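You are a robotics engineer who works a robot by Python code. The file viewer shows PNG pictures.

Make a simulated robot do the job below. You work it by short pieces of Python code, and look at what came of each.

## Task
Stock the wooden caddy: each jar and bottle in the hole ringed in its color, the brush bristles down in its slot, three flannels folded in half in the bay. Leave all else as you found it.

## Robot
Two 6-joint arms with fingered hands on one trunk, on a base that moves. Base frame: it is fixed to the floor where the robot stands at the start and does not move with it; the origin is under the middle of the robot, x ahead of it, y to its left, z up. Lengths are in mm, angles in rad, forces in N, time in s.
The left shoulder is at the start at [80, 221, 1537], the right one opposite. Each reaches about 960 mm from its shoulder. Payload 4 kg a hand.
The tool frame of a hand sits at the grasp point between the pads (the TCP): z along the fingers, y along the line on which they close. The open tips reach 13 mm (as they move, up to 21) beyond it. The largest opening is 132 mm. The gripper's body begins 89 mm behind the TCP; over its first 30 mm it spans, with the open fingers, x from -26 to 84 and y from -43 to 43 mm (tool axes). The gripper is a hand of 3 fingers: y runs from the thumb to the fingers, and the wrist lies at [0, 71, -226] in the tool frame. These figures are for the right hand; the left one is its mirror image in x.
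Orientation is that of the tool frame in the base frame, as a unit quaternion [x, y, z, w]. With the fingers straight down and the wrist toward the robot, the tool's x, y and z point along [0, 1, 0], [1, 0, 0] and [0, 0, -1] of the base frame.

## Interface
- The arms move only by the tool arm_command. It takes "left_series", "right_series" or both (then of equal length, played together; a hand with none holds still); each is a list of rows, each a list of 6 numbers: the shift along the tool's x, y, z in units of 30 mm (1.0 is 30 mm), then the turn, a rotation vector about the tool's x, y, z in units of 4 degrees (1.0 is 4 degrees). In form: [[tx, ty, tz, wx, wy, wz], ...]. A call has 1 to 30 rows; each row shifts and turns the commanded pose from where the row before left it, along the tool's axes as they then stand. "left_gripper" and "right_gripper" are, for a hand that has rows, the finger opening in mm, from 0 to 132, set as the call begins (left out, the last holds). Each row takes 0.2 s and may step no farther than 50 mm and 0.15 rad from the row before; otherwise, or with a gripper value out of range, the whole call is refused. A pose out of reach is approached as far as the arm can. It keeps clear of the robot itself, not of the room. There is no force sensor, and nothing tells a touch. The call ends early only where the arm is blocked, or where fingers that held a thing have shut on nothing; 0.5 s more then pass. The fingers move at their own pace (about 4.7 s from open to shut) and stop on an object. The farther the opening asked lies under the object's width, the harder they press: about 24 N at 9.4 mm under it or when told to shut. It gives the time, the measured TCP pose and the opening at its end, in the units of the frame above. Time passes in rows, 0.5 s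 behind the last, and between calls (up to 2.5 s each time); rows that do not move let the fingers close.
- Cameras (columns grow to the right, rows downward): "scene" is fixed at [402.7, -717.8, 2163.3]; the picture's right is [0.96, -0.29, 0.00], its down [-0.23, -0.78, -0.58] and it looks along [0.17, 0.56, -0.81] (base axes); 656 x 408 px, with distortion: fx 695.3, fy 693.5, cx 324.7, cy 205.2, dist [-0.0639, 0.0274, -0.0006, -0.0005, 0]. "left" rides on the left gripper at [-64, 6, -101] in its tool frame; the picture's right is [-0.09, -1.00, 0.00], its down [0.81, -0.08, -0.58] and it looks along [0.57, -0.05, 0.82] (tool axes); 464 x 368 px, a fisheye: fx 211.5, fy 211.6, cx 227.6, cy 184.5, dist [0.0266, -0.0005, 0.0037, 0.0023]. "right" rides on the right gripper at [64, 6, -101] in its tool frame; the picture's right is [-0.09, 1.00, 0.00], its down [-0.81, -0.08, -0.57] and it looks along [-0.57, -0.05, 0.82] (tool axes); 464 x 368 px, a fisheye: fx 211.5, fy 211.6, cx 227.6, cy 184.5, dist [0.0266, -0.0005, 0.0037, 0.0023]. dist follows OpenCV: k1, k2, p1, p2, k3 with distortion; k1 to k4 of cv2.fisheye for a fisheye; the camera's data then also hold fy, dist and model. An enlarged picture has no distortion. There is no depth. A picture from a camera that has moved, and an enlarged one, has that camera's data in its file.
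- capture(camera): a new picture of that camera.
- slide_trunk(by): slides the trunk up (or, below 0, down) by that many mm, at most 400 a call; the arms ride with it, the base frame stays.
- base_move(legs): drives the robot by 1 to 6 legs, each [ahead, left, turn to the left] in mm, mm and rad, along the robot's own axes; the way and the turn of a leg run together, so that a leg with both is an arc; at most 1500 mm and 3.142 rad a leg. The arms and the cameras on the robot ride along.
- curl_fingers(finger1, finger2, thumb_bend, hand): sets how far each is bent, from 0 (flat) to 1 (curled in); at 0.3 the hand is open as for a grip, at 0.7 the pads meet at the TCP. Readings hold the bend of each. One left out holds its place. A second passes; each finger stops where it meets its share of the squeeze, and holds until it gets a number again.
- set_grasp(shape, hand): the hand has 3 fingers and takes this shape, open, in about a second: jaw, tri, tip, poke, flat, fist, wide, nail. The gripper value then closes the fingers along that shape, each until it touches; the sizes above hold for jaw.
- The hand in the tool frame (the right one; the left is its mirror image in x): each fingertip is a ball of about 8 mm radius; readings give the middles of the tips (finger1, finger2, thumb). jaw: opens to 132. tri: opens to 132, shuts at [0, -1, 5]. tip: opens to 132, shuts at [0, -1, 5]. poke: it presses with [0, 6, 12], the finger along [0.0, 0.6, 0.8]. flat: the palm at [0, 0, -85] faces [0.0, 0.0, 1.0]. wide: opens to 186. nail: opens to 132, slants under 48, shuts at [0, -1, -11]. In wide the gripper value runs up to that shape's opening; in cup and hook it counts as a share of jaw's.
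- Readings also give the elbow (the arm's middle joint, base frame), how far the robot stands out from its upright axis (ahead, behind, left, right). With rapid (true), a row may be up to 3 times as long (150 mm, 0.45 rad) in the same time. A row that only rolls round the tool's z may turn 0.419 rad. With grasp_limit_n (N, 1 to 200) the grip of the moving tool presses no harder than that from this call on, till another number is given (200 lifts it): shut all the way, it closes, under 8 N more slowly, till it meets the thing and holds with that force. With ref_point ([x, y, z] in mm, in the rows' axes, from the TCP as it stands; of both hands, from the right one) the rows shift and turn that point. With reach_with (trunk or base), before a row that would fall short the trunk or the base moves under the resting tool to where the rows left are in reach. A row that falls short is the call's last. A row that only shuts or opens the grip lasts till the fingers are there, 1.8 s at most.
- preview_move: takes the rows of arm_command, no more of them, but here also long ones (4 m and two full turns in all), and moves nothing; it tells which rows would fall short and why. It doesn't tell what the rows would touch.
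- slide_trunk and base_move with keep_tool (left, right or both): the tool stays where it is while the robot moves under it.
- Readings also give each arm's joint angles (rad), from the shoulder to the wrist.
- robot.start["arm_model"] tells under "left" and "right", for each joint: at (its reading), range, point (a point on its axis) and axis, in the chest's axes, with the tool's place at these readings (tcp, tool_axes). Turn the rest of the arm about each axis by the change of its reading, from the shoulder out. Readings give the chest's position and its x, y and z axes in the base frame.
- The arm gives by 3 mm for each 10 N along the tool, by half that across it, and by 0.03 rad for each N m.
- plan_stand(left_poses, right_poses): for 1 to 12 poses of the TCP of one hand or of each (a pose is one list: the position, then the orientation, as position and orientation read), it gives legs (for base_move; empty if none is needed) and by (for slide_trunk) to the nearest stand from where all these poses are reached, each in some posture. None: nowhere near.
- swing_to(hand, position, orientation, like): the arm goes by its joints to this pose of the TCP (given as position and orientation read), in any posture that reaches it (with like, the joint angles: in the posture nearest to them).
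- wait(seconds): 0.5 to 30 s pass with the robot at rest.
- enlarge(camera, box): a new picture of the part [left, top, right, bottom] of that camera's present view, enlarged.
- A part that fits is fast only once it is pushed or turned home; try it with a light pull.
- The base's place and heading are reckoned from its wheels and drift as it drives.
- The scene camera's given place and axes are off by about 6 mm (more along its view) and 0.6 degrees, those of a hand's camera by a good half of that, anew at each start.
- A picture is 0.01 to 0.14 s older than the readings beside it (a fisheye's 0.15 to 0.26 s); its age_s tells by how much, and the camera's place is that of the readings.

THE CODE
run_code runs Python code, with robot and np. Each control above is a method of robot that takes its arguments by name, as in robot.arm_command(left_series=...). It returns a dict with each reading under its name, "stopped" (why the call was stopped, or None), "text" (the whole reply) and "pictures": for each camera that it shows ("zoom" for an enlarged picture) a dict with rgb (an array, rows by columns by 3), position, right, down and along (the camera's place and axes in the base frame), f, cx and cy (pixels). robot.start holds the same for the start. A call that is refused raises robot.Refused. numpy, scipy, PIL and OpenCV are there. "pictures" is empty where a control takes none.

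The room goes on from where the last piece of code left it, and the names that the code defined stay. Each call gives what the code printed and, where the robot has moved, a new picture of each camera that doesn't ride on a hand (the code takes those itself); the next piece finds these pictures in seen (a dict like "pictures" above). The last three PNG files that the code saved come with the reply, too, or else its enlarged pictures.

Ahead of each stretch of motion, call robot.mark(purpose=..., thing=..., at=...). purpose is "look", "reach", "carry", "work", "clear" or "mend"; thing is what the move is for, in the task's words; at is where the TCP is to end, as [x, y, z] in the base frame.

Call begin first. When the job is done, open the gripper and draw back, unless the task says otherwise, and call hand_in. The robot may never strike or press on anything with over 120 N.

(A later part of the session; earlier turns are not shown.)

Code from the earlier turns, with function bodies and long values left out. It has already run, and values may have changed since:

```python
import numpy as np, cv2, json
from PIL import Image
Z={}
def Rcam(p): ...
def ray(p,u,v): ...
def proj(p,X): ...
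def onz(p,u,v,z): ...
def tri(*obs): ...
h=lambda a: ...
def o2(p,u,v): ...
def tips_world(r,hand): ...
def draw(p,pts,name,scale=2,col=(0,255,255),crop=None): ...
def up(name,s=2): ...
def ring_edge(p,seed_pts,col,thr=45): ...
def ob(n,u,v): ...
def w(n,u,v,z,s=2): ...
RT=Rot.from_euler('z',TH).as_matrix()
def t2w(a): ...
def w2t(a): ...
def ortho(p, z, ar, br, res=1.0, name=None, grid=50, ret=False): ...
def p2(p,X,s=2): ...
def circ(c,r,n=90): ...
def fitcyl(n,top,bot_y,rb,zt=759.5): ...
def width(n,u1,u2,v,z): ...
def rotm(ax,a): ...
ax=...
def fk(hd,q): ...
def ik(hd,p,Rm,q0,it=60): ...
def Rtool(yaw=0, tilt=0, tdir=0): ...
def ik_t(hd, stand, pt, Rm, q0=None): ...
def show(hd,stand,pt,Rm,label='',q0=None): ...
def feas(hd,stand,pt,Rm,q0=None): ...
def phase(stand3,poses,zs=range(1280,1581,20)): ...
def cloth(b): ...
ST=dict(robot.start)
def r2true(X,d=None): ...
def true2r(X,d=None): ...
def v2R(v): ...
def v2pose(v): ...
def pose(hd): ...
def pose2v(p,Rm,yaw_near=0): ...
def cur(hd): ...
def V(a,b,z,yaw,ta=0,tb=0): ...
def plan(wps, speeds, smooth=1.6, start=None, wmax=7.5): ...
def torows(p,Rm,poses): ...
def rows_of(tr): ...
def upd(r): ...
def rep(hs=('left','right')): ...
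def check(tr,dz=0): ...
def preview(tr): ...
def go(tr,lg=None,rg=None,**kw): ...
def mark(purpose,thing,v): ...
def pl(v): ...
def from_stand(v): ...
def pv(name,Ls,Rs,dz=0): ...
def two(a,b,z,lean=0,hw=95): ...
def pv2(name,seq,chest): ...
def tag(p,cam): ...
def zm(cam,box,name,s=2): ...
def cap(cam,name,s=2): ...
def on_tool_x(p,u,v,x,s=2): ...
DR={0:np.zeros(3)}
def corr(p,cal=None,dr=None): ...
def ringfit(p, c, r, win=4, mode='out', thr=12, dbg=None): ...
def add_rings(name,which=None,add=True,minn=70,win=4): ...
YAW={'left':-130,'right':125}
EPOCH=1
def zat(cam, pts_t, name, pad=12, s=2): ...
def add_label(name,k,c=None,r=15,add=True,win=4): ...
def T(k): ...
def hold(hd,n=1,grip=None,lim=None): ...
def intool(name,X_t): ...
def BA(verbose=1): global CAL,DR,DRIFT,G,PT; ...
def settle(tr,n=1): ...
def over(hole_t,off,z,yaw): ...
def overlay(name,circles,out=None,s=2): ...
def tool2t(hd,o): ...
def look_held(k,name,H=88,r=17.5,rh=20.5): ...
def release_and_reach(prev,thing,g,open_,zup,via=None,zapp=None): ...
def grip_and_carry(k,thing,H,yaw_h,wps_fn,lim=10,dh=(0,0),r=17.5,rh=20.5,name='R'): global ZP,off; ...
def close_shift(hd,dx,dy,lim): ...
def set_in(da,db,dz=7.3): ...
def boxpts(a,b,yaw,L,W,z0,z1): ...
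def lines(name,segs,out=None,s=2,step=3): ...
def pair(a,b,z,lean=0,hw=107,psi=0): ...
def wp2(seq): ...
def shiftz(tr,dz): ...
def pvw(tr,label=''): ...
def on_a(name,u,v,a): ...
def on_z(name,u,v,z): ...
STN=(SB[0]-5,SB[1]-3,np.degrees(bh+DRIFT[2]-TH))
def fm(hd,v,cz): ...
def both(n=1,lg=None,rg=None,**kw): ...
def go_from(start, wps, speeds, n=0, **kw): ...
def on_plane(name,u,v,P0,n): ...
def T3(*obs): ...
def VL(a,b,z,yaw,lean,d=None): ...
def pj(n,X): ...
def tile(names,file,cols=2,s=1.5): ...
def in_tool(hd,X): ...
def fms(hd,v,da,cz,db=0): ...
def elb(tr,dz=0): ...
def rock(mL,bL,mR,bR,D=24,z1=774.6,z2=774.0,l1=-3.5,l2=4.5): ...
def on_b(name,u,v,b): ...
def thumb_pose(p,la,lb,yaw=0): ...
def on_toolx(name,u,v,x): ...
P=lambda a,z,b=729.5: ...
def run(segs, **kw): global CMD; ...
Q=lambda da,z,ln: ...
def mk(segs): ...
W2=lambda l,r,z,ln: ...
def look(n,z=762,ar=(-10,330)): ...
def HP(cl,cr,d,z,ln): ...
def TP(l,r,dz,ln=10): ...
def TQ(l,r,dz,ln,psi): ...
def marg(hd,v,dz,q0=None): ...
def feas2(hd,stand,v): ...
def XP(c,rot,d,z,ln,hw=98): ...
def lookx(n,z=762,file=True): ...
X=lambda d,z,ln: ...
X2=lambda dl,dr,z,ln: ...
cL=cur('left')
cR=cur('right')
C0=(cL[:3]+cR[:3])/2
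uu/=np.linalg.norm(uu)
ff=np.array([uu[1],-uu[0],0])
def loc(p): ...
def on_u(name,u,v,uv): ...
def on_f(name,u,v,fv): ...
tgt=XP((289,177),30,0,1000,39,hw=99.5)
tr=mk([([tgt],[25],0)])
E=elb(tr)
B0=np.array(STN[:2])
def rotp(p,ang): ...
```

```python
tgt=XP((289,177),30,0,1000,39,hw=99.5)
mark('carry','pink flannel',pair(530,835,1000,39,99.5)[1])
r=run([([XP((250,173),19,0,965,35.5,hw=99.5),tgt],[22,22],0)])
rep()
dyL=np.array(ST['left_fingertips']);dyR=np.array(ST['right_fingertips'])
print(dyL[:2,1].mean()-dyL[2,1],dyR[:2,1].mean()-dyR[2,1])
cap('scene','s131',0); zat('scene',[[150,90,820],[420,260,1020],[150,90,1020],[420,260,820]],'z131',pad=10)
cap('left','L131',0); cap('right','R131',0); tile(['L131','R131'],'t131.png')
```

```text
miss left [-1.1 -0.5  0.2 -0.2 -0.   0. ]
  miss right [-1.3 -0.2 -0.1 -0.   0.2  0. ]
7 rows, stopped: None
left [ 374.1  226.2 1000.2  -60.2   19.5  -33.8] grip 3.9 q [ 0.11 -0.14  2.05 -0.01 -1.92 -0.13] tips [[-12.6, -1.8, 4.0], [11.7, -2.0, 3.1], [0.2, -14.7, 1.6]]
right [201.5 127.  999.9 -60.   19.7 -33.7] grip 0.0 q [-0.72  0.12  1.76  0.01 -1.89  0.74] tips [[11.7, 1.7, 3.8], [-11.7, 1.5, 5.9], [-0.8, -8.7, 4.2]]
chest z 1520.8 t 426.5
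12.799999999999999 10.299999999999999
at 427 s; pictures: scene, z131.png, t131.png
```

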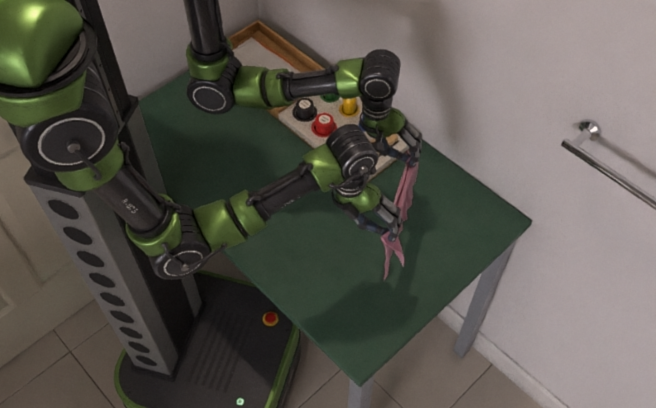

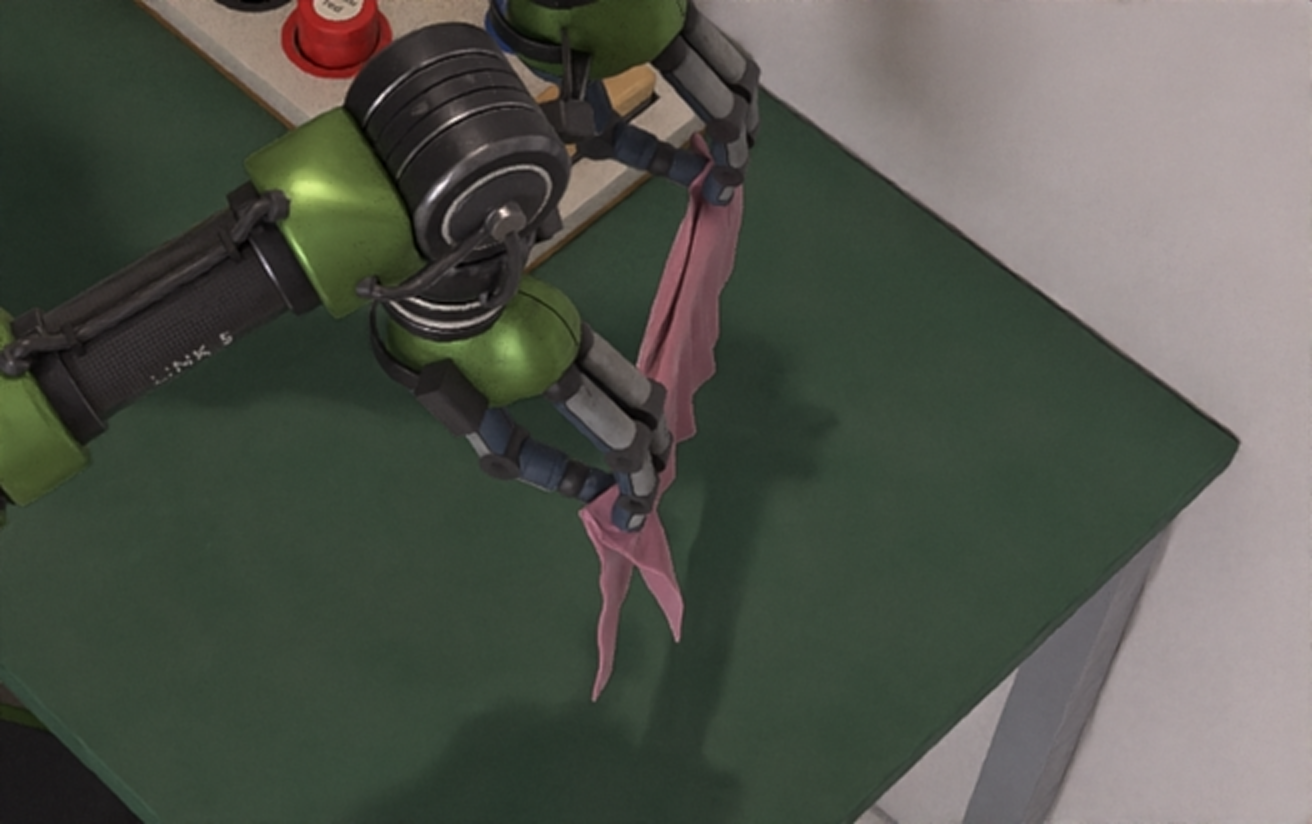

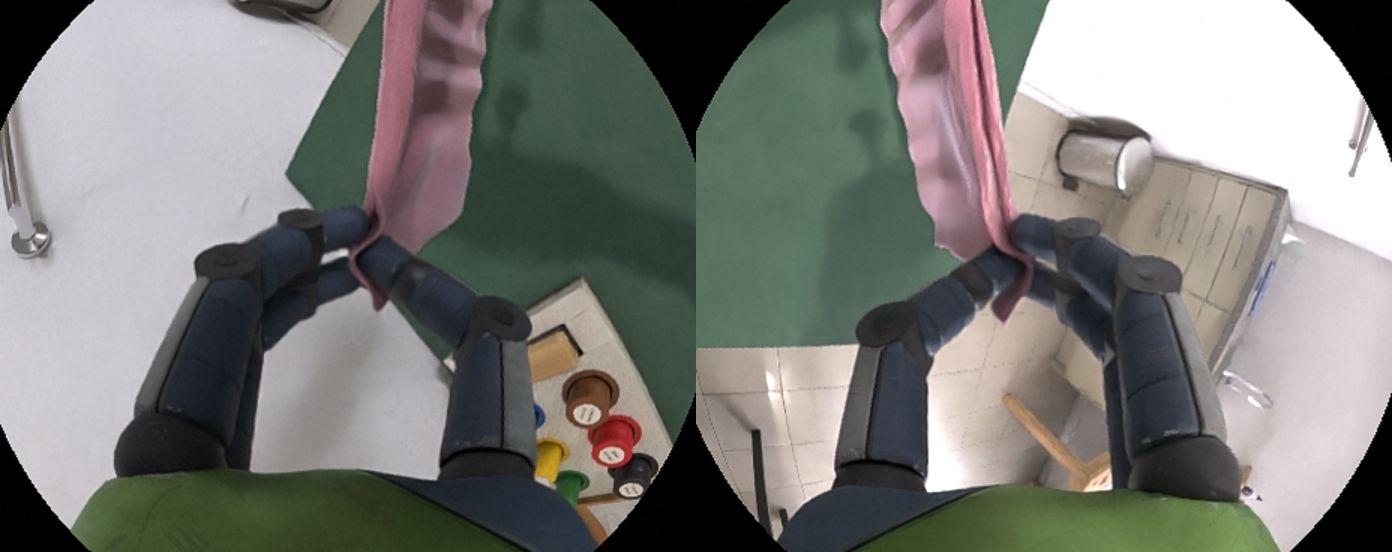

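```python
r=upd(robot.base_move(legs=[[0,0,1.036]]))
print(ST['robot x, y, heading'])
YAW['left']=0;YAW['right']=0
rep()
CMD={hd:cur(hd) for hd in('left','right')}
cap('scene','s132',0); zat('scene',[[360,520,850],[460,830,1020],[360,520,1020],[460,830,850]],'z132',pad=10)
cap('left','L132',0); cap('right','R132',0); tile(['L132','R132'],'t132.png')
```

```text
[313.5, 185.5, 0.465]
left [ 392.   770.7 1000.2   -0.9   39.    -0.4] grip 3.9 q [ 0.11 -0.14  2.05 -0.01 -1.92 -0.13] tips [[-12.6, -1.8, 4.0], [11.6, -1.4, 2.1], [0.4, -14.4, 2.0]]
right [ 389.3  572.1 1000.1   -0.9   39.    -0.4] grip 0.0 q [-0.72  0.12  1.76  0.01 -1.89  0.74] tips [[11.7, 1.7, 3.8], [-11.7, 1.5, 5.9], [-0.6, -8.2, 4.0]]
chest z 1520.8 t 429.9
at 431 s; pictures: scene, z132.png, t132.png
```

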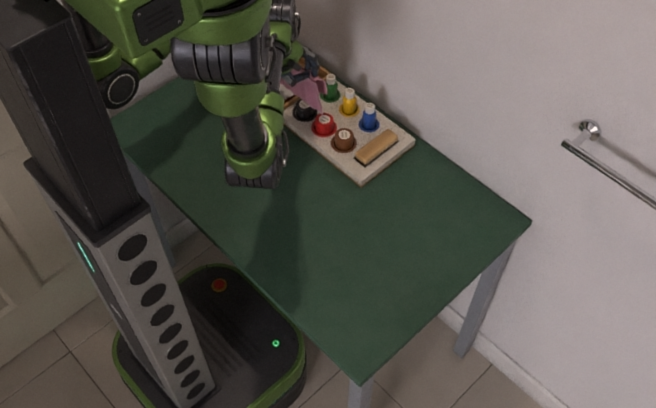

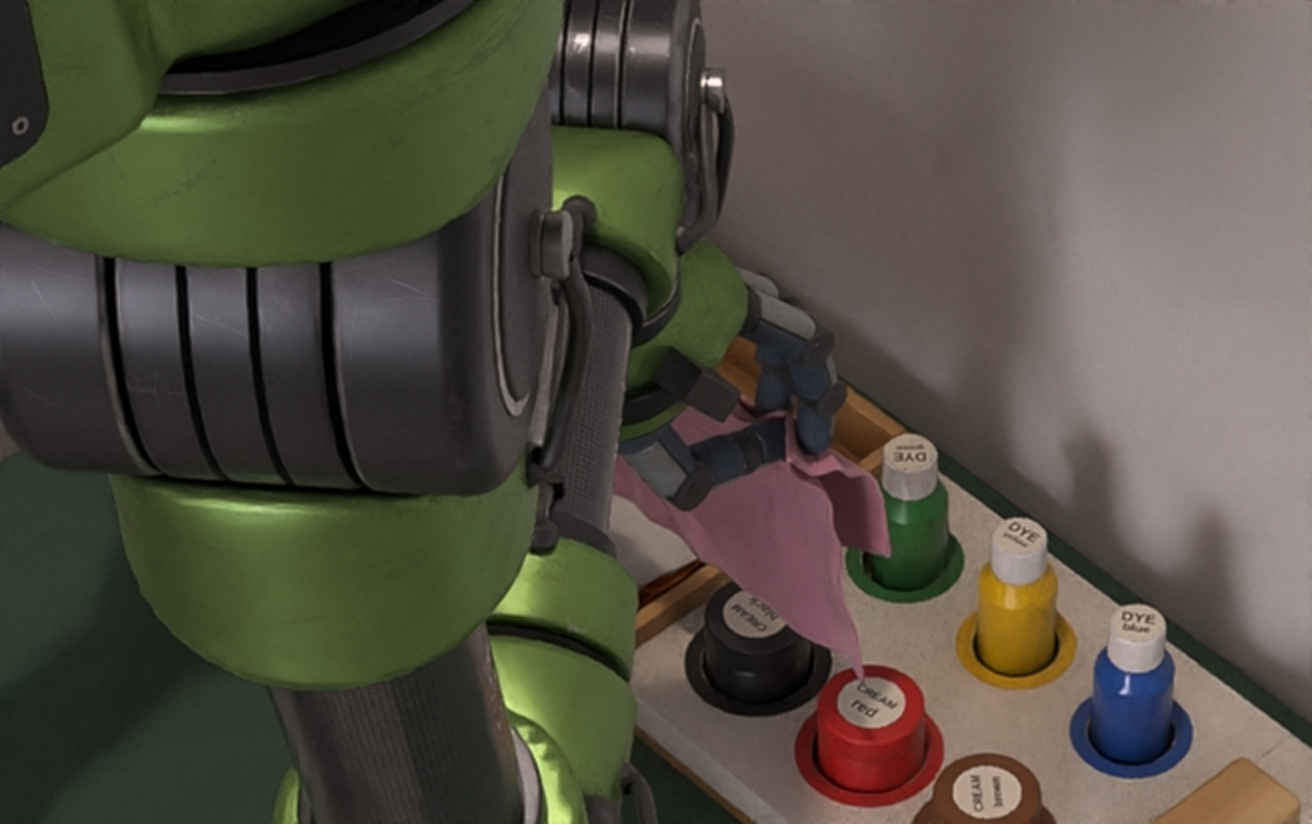

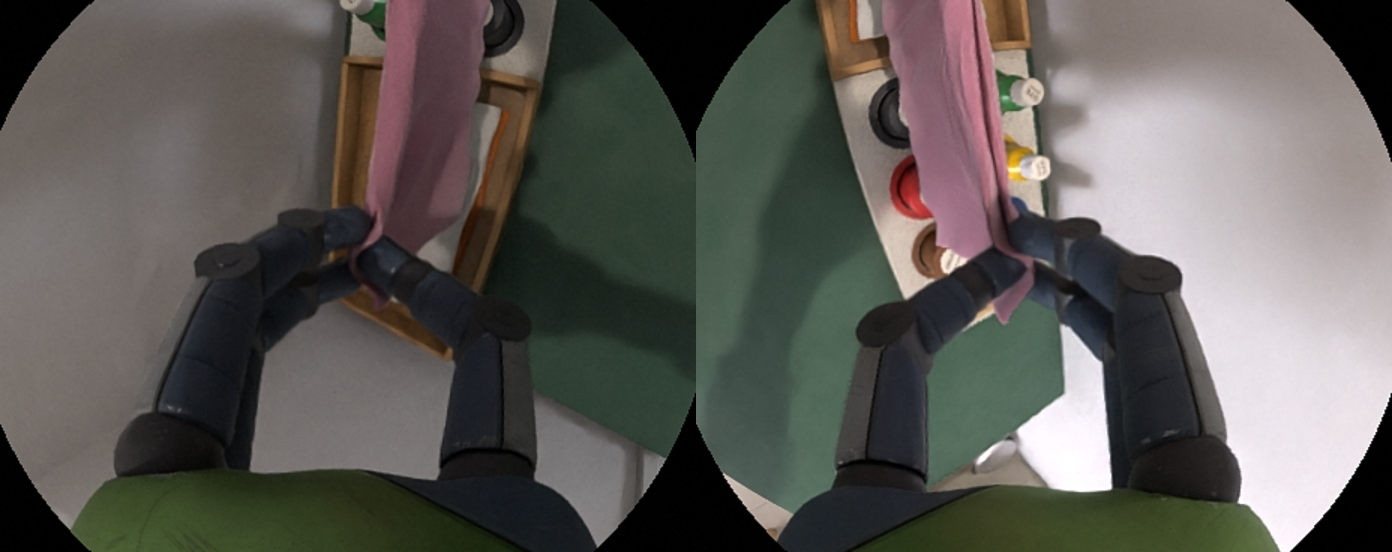

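```python
ortho(Z['L132'],796,(330,620),(640,1030),0.6,'oL.png',grid=25)
ortho(Z['R132'],796,(330,620),(450,840),0.6,'oR.png',grid=25)
# triangulate right-end corners in the right-hand level frame from z131 (psi -60) and z132 (psi -0.9)
def ray_loc(name,u,v,c,psi):
    o,d=ray(corr(Z[name]),h(u),h(v));o=w2t(o);d=d@RT
    s_,c_=np.sin(np.radians(psi)),np.cos(np.radians(psi)); M=np.array([[c_,s_,0],[-s_,c_,0],[0,0,1]])
    return M@(o-np.array(c)),M@d
def tri2(rs):
    A=np.zeros((3,3));b=np.zeros(3)
    for o,d in rs:
        d=d/np.linalg.norm(d);P=np.eye(3)-np.outer(d,d);A+=P;b+=P@o
    X=np.linalg.solve(A,b); return X.round(0),[round(float(np.linalg.norm(np.cross(X-o,d/np.linalg.norm(d)))),1) for o,d in rs]
c1=(201.5,127,999.9);c2=(389.3,572.1,1000.1)
for nm,p1,p2 in(('near',(595,701),(862,679)),('far',(679,641),(889,556)),('top',(581,511),(788,461))):
    print(nm,tri2([ray_loc('z131',*p1,c1,-60),ray_loc('z132',*p2,c2,-0.9)]))
```

```text
near (array([   5.,  -43., -129.]), [1.7, 1.7])
far (array([ 39., -21., -92.]), [0.1, 0.1])
top (array([-16., -21.,  -0.]), [0.2, 0.2])
at 431 s; pictures: oL.png, oR.png
```

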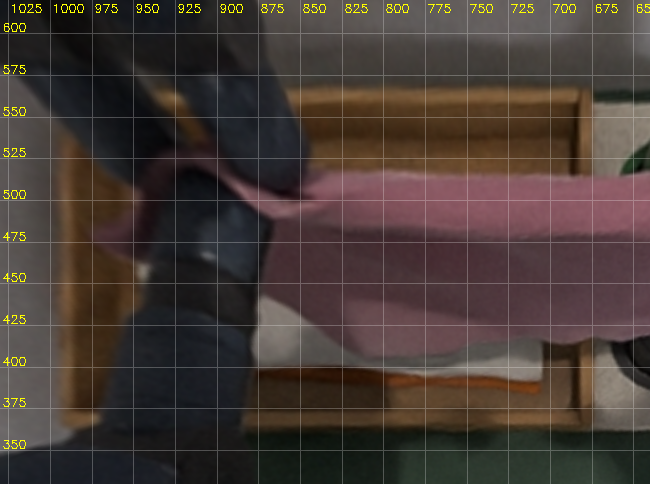

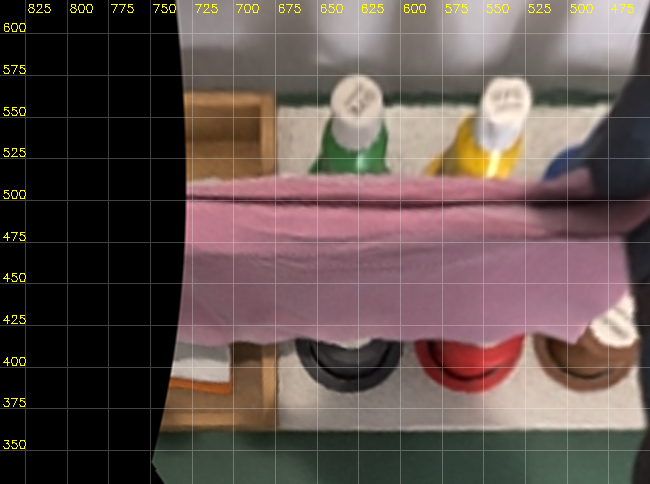

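```python
zm('left',[215,0,345,200],'zl132'); zm('right',[105,0,245,200],'zr132')
```

```text
at 431 s; pictures: zl132.png, zr132.png
```

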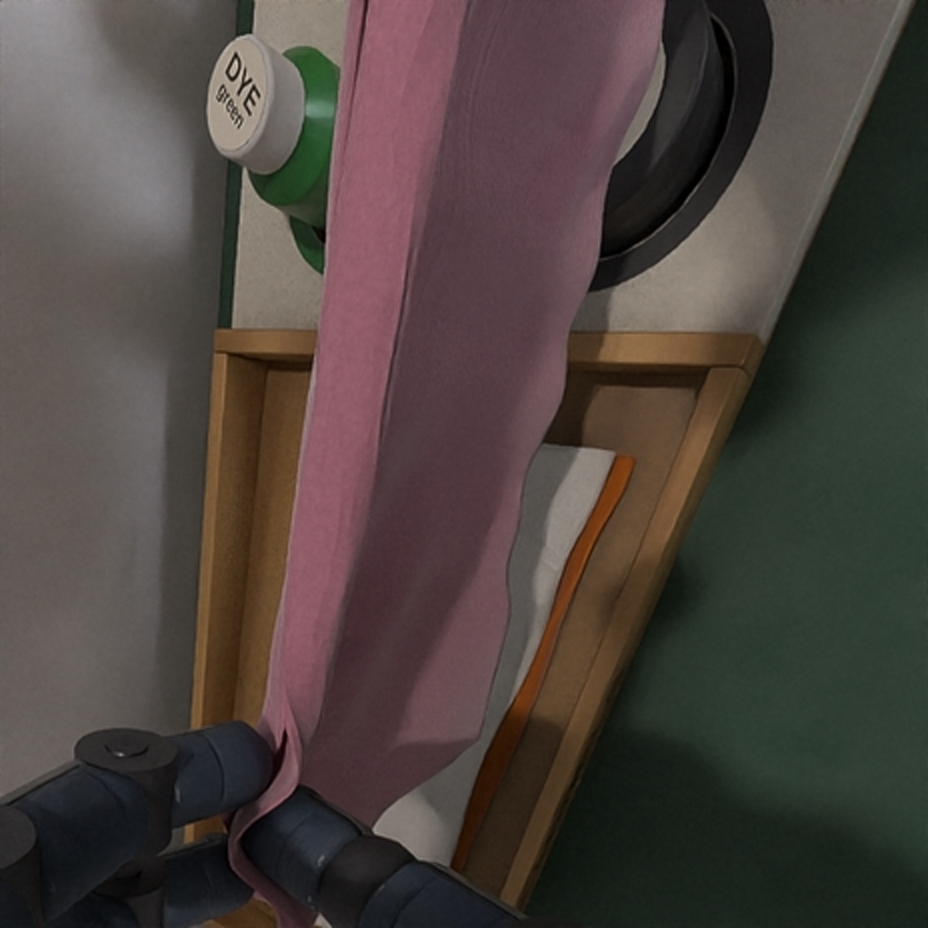

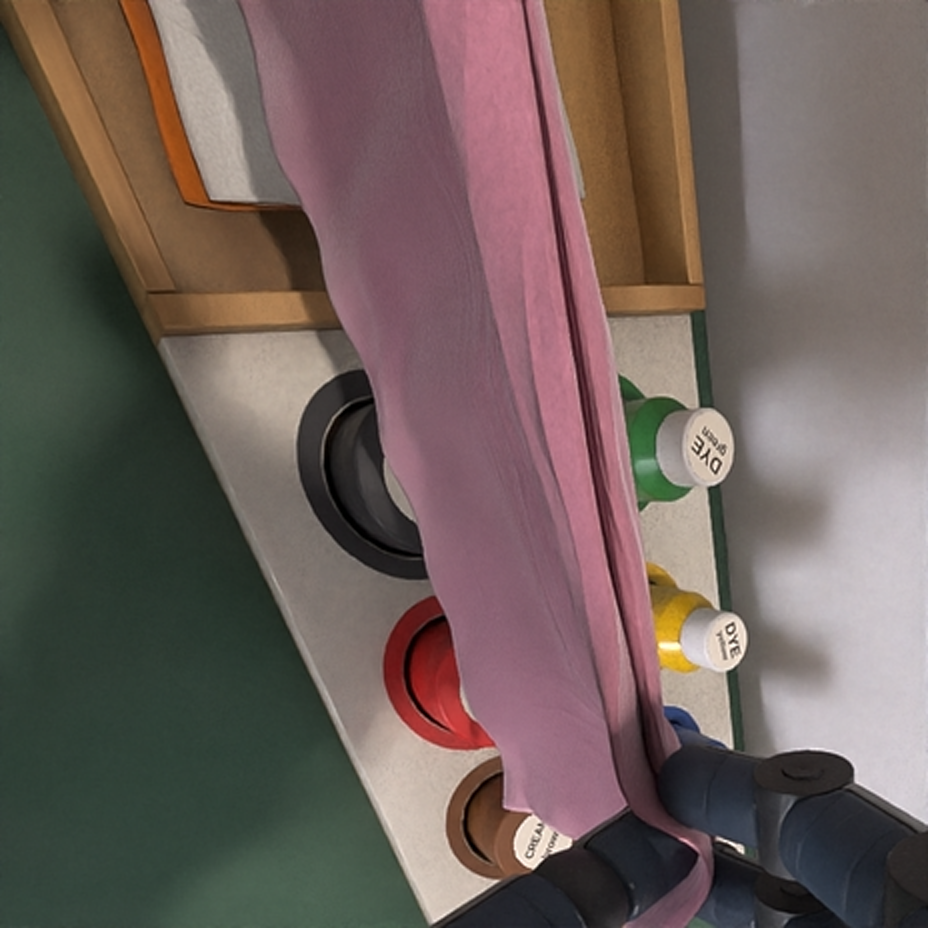

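```python
def hem_profile(name,side):
    im=Z[name]['rgb'].astype(int); m=(im[...,0]-im[...,1]>14)&(im[...,2]-im[...,1]>2)&(im[...,0]-im[...,2]<45)
    m=cv2.morphologyEx(m.astype(np.uint8),cv2.MORPH_OPEN,np.ones((3,3),np.uint8))
    n,lab,st,_=cv2.connectedComponentsWithStats(m); m=lab==1+st[1:,4].argmax()
    out=[]
    for v in range(2,im.shape[0]-60,2):
        xs=np.nonzero(m[v])[0]
        if len(xs): 
            u=xs.max() if side>0 else xs.min()
            o,d=ray(corr(Z[name]),u,v);o=w2t(o);d=d@RT
            out.append(np.r_[o,d])
    return np.array(out)
PL=hem_profile('zl132',1);PR=hem_profile('zr132',-1)
import matplotlib; matplotlib.use('Agg'); import matplotlib.pyplot as plt
fig,ax=plt.subplots(4,1,figsize=(12,10))
for k,z in enumerate((865,875,885,895)):
    for P,c in((PL,'b'),(PR,'r')):
        X=P[:,:3]+P[:,3:]*((z-P[:,2])/P[:,5])[:,None]; ax[k].plot(X[:,1],X[:,0],c+'.-')
    ax[k].set_title(str(z)); ax[k].set_xlim(830,520); ax[k].set_ylim(360,420); ax[k].grid()
plt.tight_layout(); plt.savefig('hem.png',dpi=90)
```

```text
Traceback (most recent call last):
  File "code230", line 14, in <module>
    import matplotlib; matplotlib.use('Agg'); import matplotlib.pyplot as plt
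    ^^^^^^^^^^^^^^^^^
ModuleNotFoundError: No module named 'matplotlib'
at 431 s; pictures: none, as the robot has not moved
```

```python
im=np.full((880,1240,3),255,np.uint8)
for k,z in enumerate((865,875,885,895)):
    for a_ in range(370,421,10):
        y=int(k*220+(420-a_)*4+10); cv2.line(im,(0,y),(1240,y),(220,220,220),1); cv2.putText(im,str(a_),(0,y),0,.4,(0,0,0),1)
    for P,c in((PL,(0,0,255)),(PR,(255,0,0))):
        X=P[:,:3]+P[:,3:]*((z-P[:,2])/P[:,5])[:,None]
        for x in X:
            if 365<x[0]<422: cv2.circle(im,(int((830-x[1])*4),int(k*220+(420-x[0])*4+10)),2,c,-1)
    cv2.putText(im,'z=%d'%z,(60,k*220+25),0,.7,(0,0,0),2)
Image.fromarray(im).save('hem.png')
```

```text
at 431 s; pictures: hem.png
```

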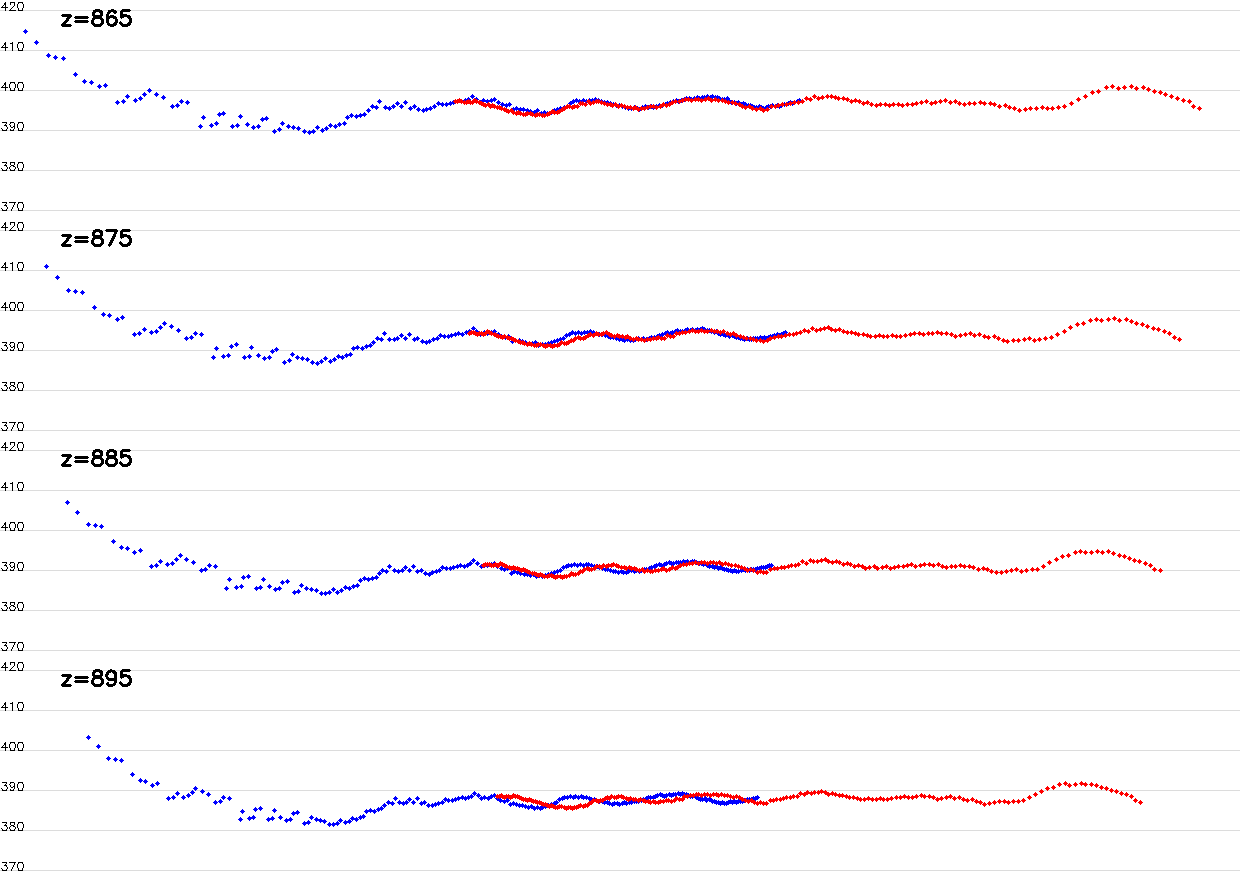

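```python
c0=(139.1,148.4,914.5)
for p0,p1 in(((767,352),(715,373)),((700,432),(692,435)),((843,205),(738,232))):
    r0=ray_loc('z130',*p0,c0,-76); r1=ray_loc('z131',*p1,c1,-60)
    print(tri2([r0,r1]),[ (r0[0]+r0[1]*(z-r0[0][2])/r0[1][2]).round(0).tolist() for z in(-90,-100,-110)],[ (r1[0]+r1[1]*(z-r1[0][2])/r1[1][2]).round(0).tolist() for z in(-90,-100,-110)])
seq=[pair(470,790,1002,38,99.5),pair(528,835,1002,36,99.5)]
tr=mk([(seq,[28,22],0)]); check(tr)
for dz in(-100,-80,-60):
    tr2=plan(wp2([pair(528,835,1002+dz,36,99.5)]),[20],start={'left':seq[-1][0],'right':seq[-1][1]})
    print(dz); 
    for v in (pair(528,835,1002+dz,36,99.5),pair(520,835,905,34,99.5),pair(500,835,872,30,99.5),pair(430,835,810,22,99.5)):
        print('  ',v[0][:3],[feas2(hd,(STN[0],STN[1],np.degrees(STN[2])*0+0.35,1521+dz),vv)[:2] for hd,vv in zip(('left','right'),v)])
```

```text
(array([ 21., 136., -89.]), [0.7, 0.7]) [[20.0, 137.0, -90.0], [18.0, 143.0, -100.0], [15.0, 149.0, -110.0]] [[21.0, 136.0, -90.0], [20.0, 143.0, -100.0], [20.0, 150.0, -110.0]]
(array([ 18.,  94., -87.]), [1.0, 1.0]) [[17.0, 97.0, -90.0], [14.0, 103.0, -100.0], [12.0, 108.0, -110.0]] [[18.0, 95.0, -90.0], [18.0, 102.0, -100.0], [17.0, 109.0, -110.0]]
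(array([ 21., 178., -37.]), [7.4, 7.4]) [[13.0, 205.0, -90.0], [10.0, 211.0, -100.0], [8.0, 218.0, -110.0]] [[13.0, 228.0, -90.0], [12.0, 236.0, -100.0], [12.0, 244.0, -110.0]]
 check left rows 10 err 0.0 margin (np.float64(0.08), 4, 2) end q [ 0.4   0.36  1.44 -0.03 -1.87 -0.41] wrist max a 453 b 934 elbow min z 1144
 check right rows 10 err 0.0 margin (np.float64(0.13), 4, 0) end q [-0.75  0.86  0.58  0.05 -1.5   0.75] wrist max a 453 b 736 elbow min z 1157
-100
   [528.  934.5 902. ] [(0.14, 4), (0.51, 4)]
   [520.  934.5 905. ] [(0.1, 4), (0.46, 4)]
   [500.  934.5 872. ] [(0.11, 4), (0.41, 2)]
   [430.  934.5 810. ] [(0.11, 4), (0.26, 2)]
-80
   [528.  934.5 922. ] [(0.14, 4), (0.51, 4)]
   [520.  934.5 905. ] [(0.15, 4), (0.44, 2)]
   [500.  934.5 872. ] [(0.16, 4), (np.float64(-0.02), 2)]
   [430.  934.5 810. ] [(0.17, 4), (np.float64(-0.06), 2)]
-60
   [528.  934.5 942. ] [(0.14, 4), (0.51, 4)]
   [520.  934.5 905. ] [(0.21, 4), (np.float64(-0.01), 2)]
   [500.  934.5 872. ] [(0.22, 4), (np.float64(-0.07), 2)]
   [430.  934.5 810. ] [(0.23, 4), (np.float64(-0.11), 2)]
at 431 s; pictures: none, as the robot has not moved
```

```python
mark('carry','pink flannel',pair(527,835,917,36,99.5)[1])
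seq=[pair(470,790,1008,38,99.5),pair(527,835,1017,36,99.5)]
tr=mk([(seq,[26,16],1)]); check(tr)
if pvw(tr):
    r=run([(seq,[26,16],0)])
    z0=ST['chest position'][2]
    upd(robot.slide_trunk(by=1421-z0)); dz=ST['chest position'][2]-z0
    for hd in CMD: CMD[hd]=CMD[hd]+np.array([0,0,dz,0,0,0])
    rep(); print(CMD)
    cap('scene','s133',0); zat('scene',[[400,680,766],[570,800,930],[400,680,930],[570,680,766]],'z133',pad=8)
    cap('left','L133',0); cap('right','R133',0); tile(['L133','R133'],'t133.png')
```

```text
check left rows 13 err 0.0 margin (np.float64(0.07), 4, 2) end q [ 0.4   0.37  1.48 -0.03 -1.91 -0.41] wrist max a 452 b 934 elbow min z 1144
 check right rows 13 err 0.0 margin (np.float64(0.13), 4, 0) end q [-0.75  0.84  0.68  0.05 -1.56  0.76] wrist max a 452 b 736 elbow min z 1157
 every row is in reach
  miss left [ 0.5 -0.7  0.3 -0.1  0.1 -0. ]
  miss right [ 0.  -0.3  0.1 -0.1  0.2 -0.5]
12 rows, stopped: None
left [527.5 933.4 917.5  -0.1  36.1  -0. ] grip 3.9 q [ 0.4   0.35  1.51 -0.03 -1.92 -0.41] tips [[-12.6, -1.8, 4.0], [11.6, -1.4, 2.1], [0.4, -14.4, 2.0]]
right [526.5 734.8 917.8  -0.1  36.2  -0.5] grip 0.0 q [-0.76  0.81  0.74  0.04 -1.6   0.77] tips [[11.7, 1.7, 3.8], [-11.7, 1.5, 5.9], [-0.6, -8.2, 4.0]]
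chest z 1421.0 t 435.8
{'left': array([527. , 934.5, 917.2,   0. ,  36. ,   0. ]), 'right': array([527. , 735.5, 917.2,   0. ,  36. ,   0. ])}
at 436 s; pictures: scene, z133.png, t133.png
```

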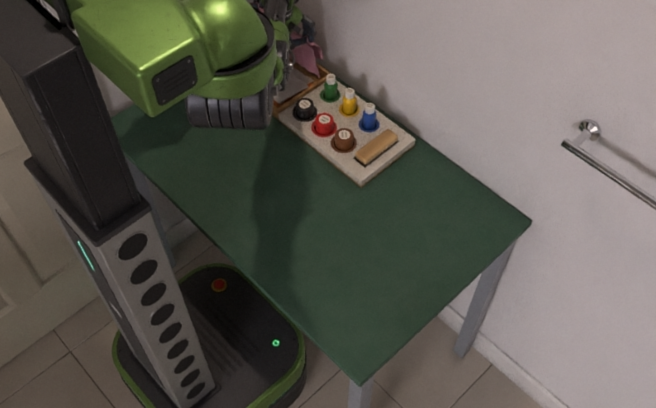

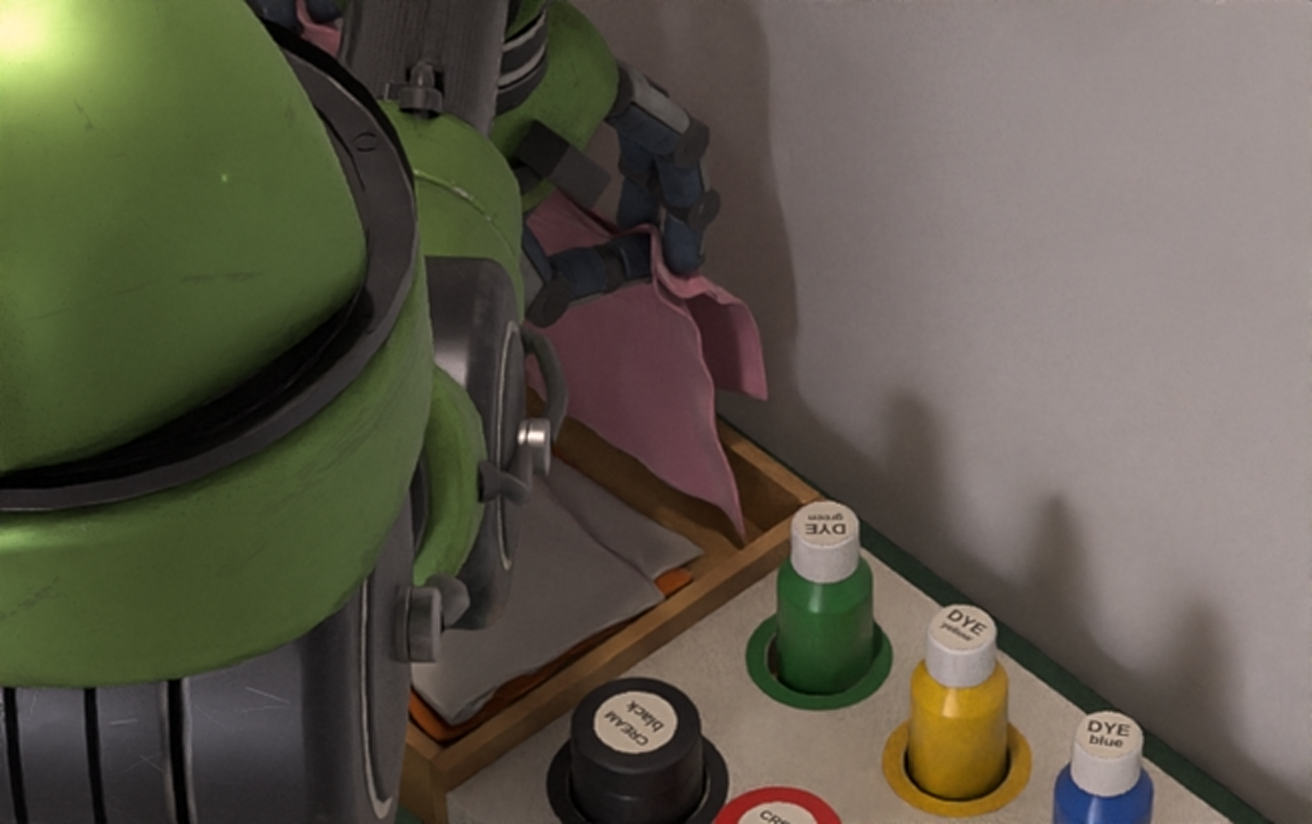

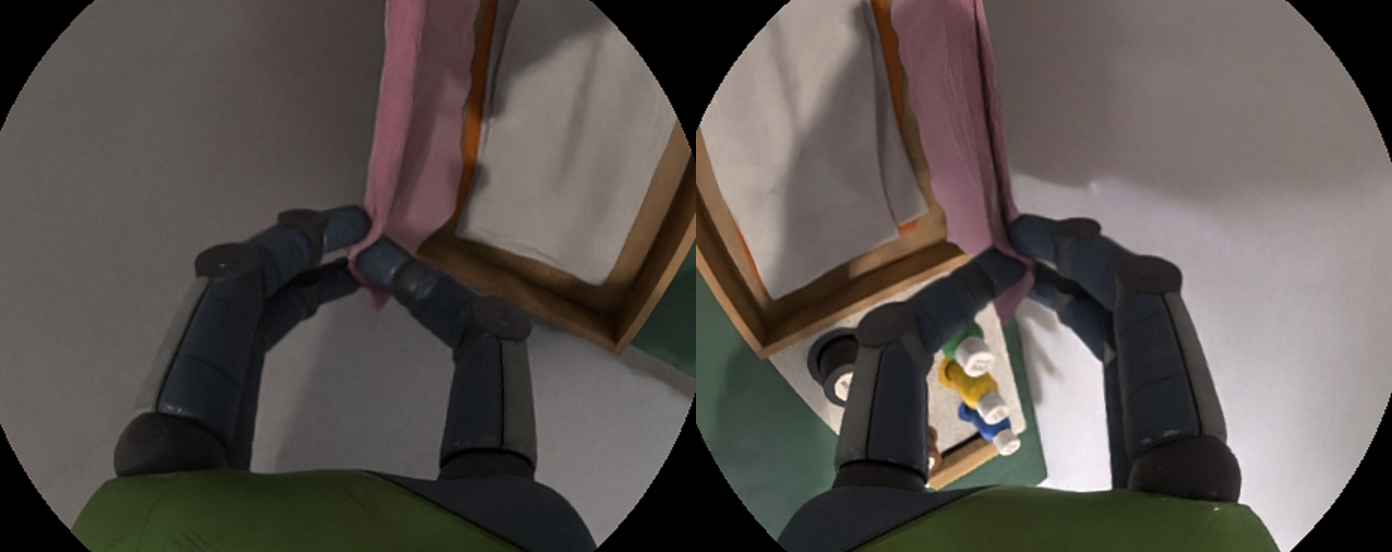

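```python
zm('left',[225,90,345,210],'zl133'); zm('right',[125,100,245,220],'zr133')
ortho(Z['L133'],782,(470,580),(780,1010),0.3,'oL.png',grid=10)
print(on_z('z133',744,543,786), on_b('z133',744,543,692))
```

```text
[532.89 692.55 786.  ] [532.39 692.   786.74]
at 436 s; pictures: zl133.png, zr133.png, oL.png
```

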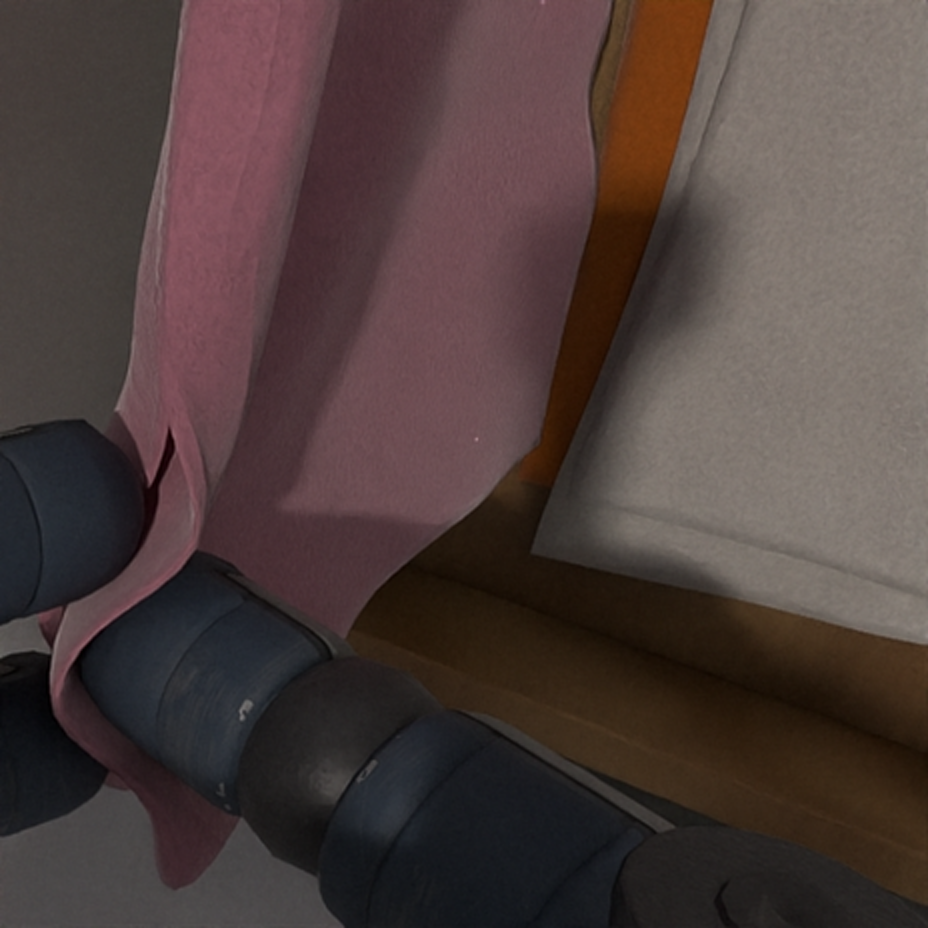

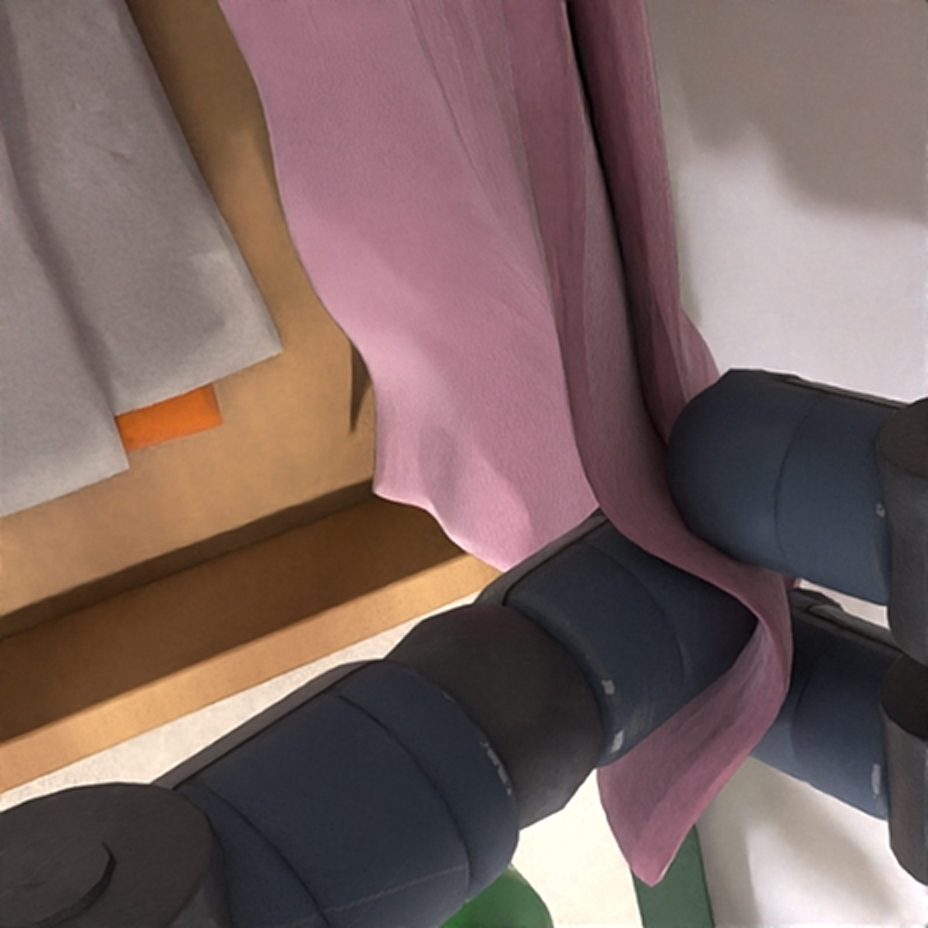

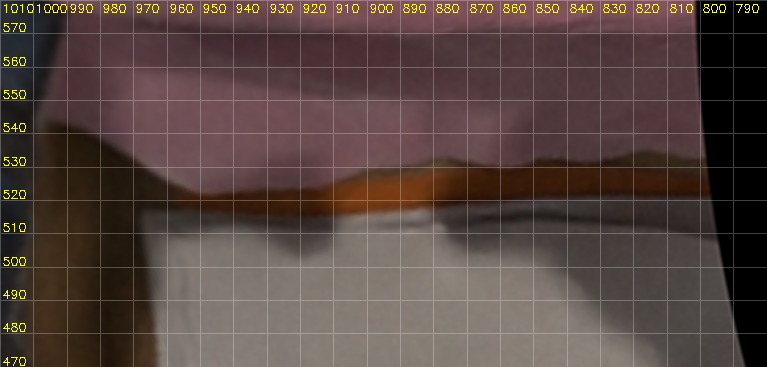

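```python
mark('carry','pink flannel',pair(507,844,869,30,99.5)[1])
P=lambda a,z,ln,b=844: pair(a,b,z,ln,99.5)
seq=[P(526,914,36),P(519,900,34.5),P(508,884,32),P(507,869,30)]
tr=mk([(seq,[6,7,8,8],1)]); check(tr)
if pvw(tr):
    r=run([(seq,[6,7,8,8],0)])
    rep()
    cap('scene','s134',0); zat('scene',[[440,680,766],[570,780,880],[440,680,880],[570,680,766]],'z134',pad=8)
    cap('left','L134',0); cap('right','R134',0); tile(['L134','R134'],'t134.png')
```

```text
check left rows 11 err 0.0 margin (np.float64(0.1), 4, 0) end q [ 0.41  0.37  1.35 -0.07 -1.88 -0.43] wrist max a 455 b 943 elbow min z 1083
 check right rows 11 err 4.4 margin (np.float64(0.09), 2, 9) end q [-0.76  1.05  0.13  0.13 -1.3   0.72] wrist max a 452 b 745 elbow min z 1199
 every row is in reach
  miss left [ 0.1 -1.   0.2 -0.1 -0.1 -0.1]
  miss right [-0.1 -1.3  0.3  0.  -0.1 -0.1]
10 rows, stopped: None
left [507.1 942.5 869.2  -0.1  29.9  -0.1] grip 3.9 q [ 0.41  0.36  1.38 -0.07 -1.89 -0.43] tips [[-12.6, -1.8, 4.0], [11.6, -1.4, 2.1], [0.4, -14.4, 2.0]]
right [506.9 743.2 869.3   0.   29.9  -0.1] grip 0.0 q [-0.76  1.02  0.2   0.12 -1.34  0.73] tips [[11.7, 1.7, 3.8], [-11.7, 1.5, 5.9], [-0.6, -8.2, 4.0]]
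chest z 1421.3 t 439.5
at 443 s; pictures: scene, z134.png, t134.png
```

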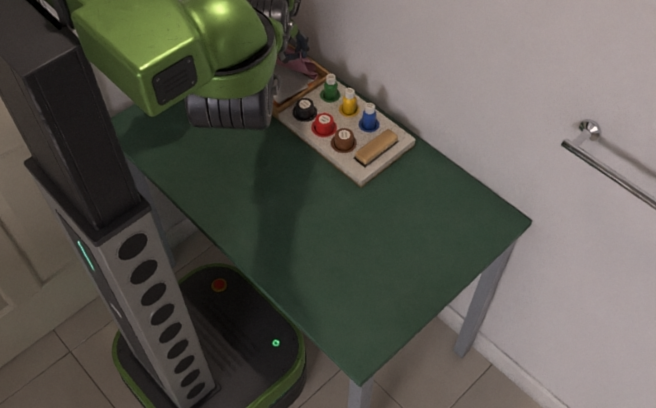

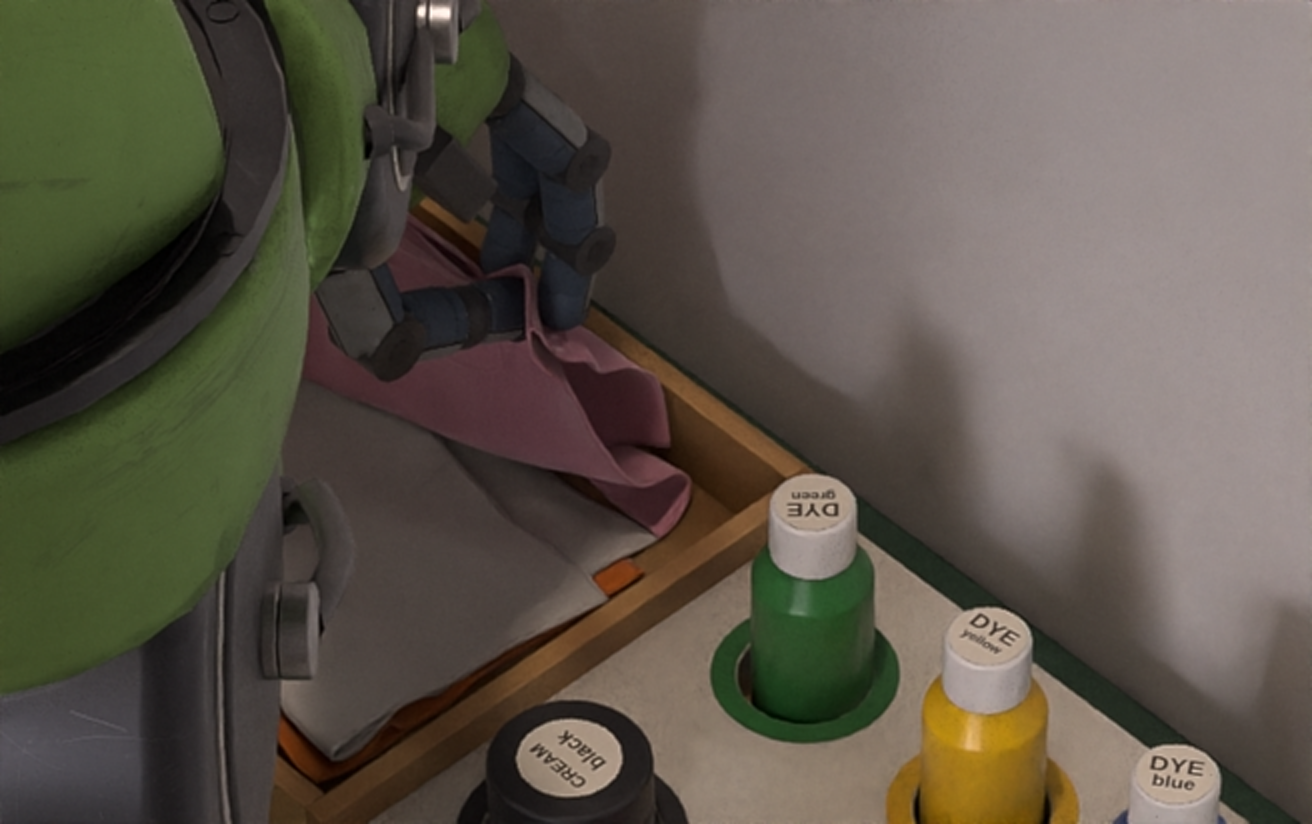

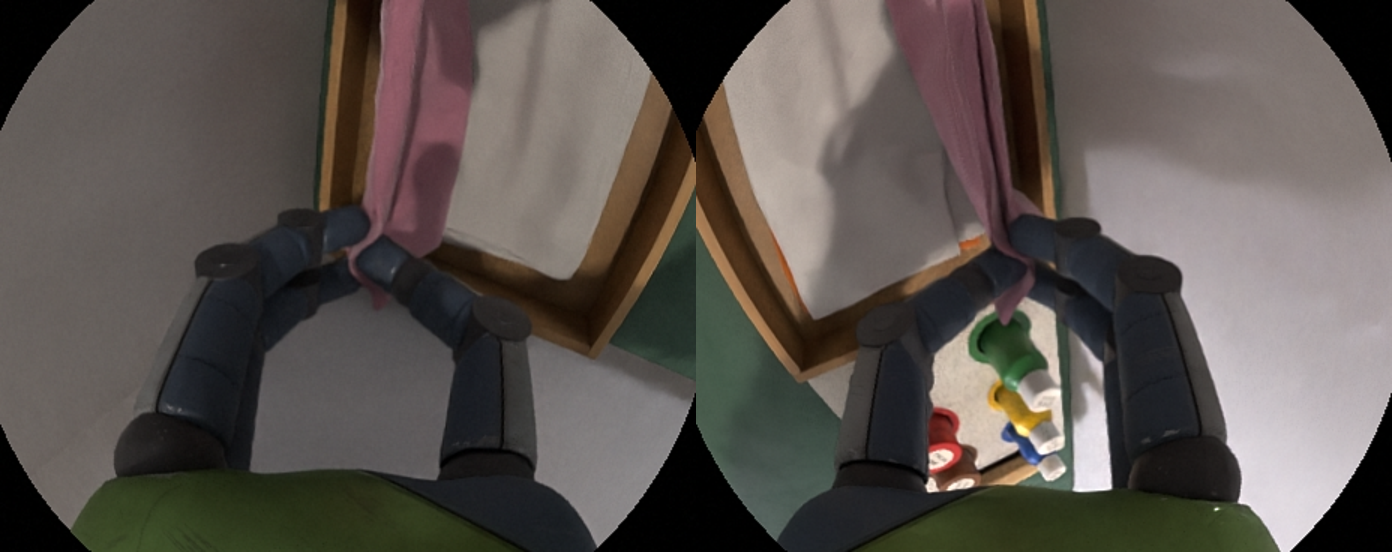

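```python
zm('scene',[288,52,326,88],'z135'); zm('right',[120,0,250,200],'zr135'); zm('left',[215,0,335,200],'zl135')
for p in((657,538),(690,487),(669,446),(610,505)):
    print(p,[on_z('z134',*p,z).round(0).tolist() for z in(768,775,785,795)])
```

```text
(657, 538) [[531.0, 714.0, 768.0], [526.0, 708.0, 775.0], [519.0, 701.0, 785.0], [513.0, 693.0, 795.0]]
(690, 487) [[553.0, 723.0, 768.0], [548.0, 717.0, 775.0], [541.0, 710.0, 785.0], [534.0, 702.0, 795.0]]
(669, 446) [[560.0, 740.0, 768.0], [555.0, 735.0, 775.0], [549.0, 727.0, 785.0], [542.0, 719.0, 795.0]]
(610, 505) [[530.0, 734.0, 768.0], [525.0, 728.0, 775.0], [519.0, 721.0, 785.0], [512.0, 713.0, 795.0]]
at 443 s; pictures: z135.png, zr135.png, zl135.png
```

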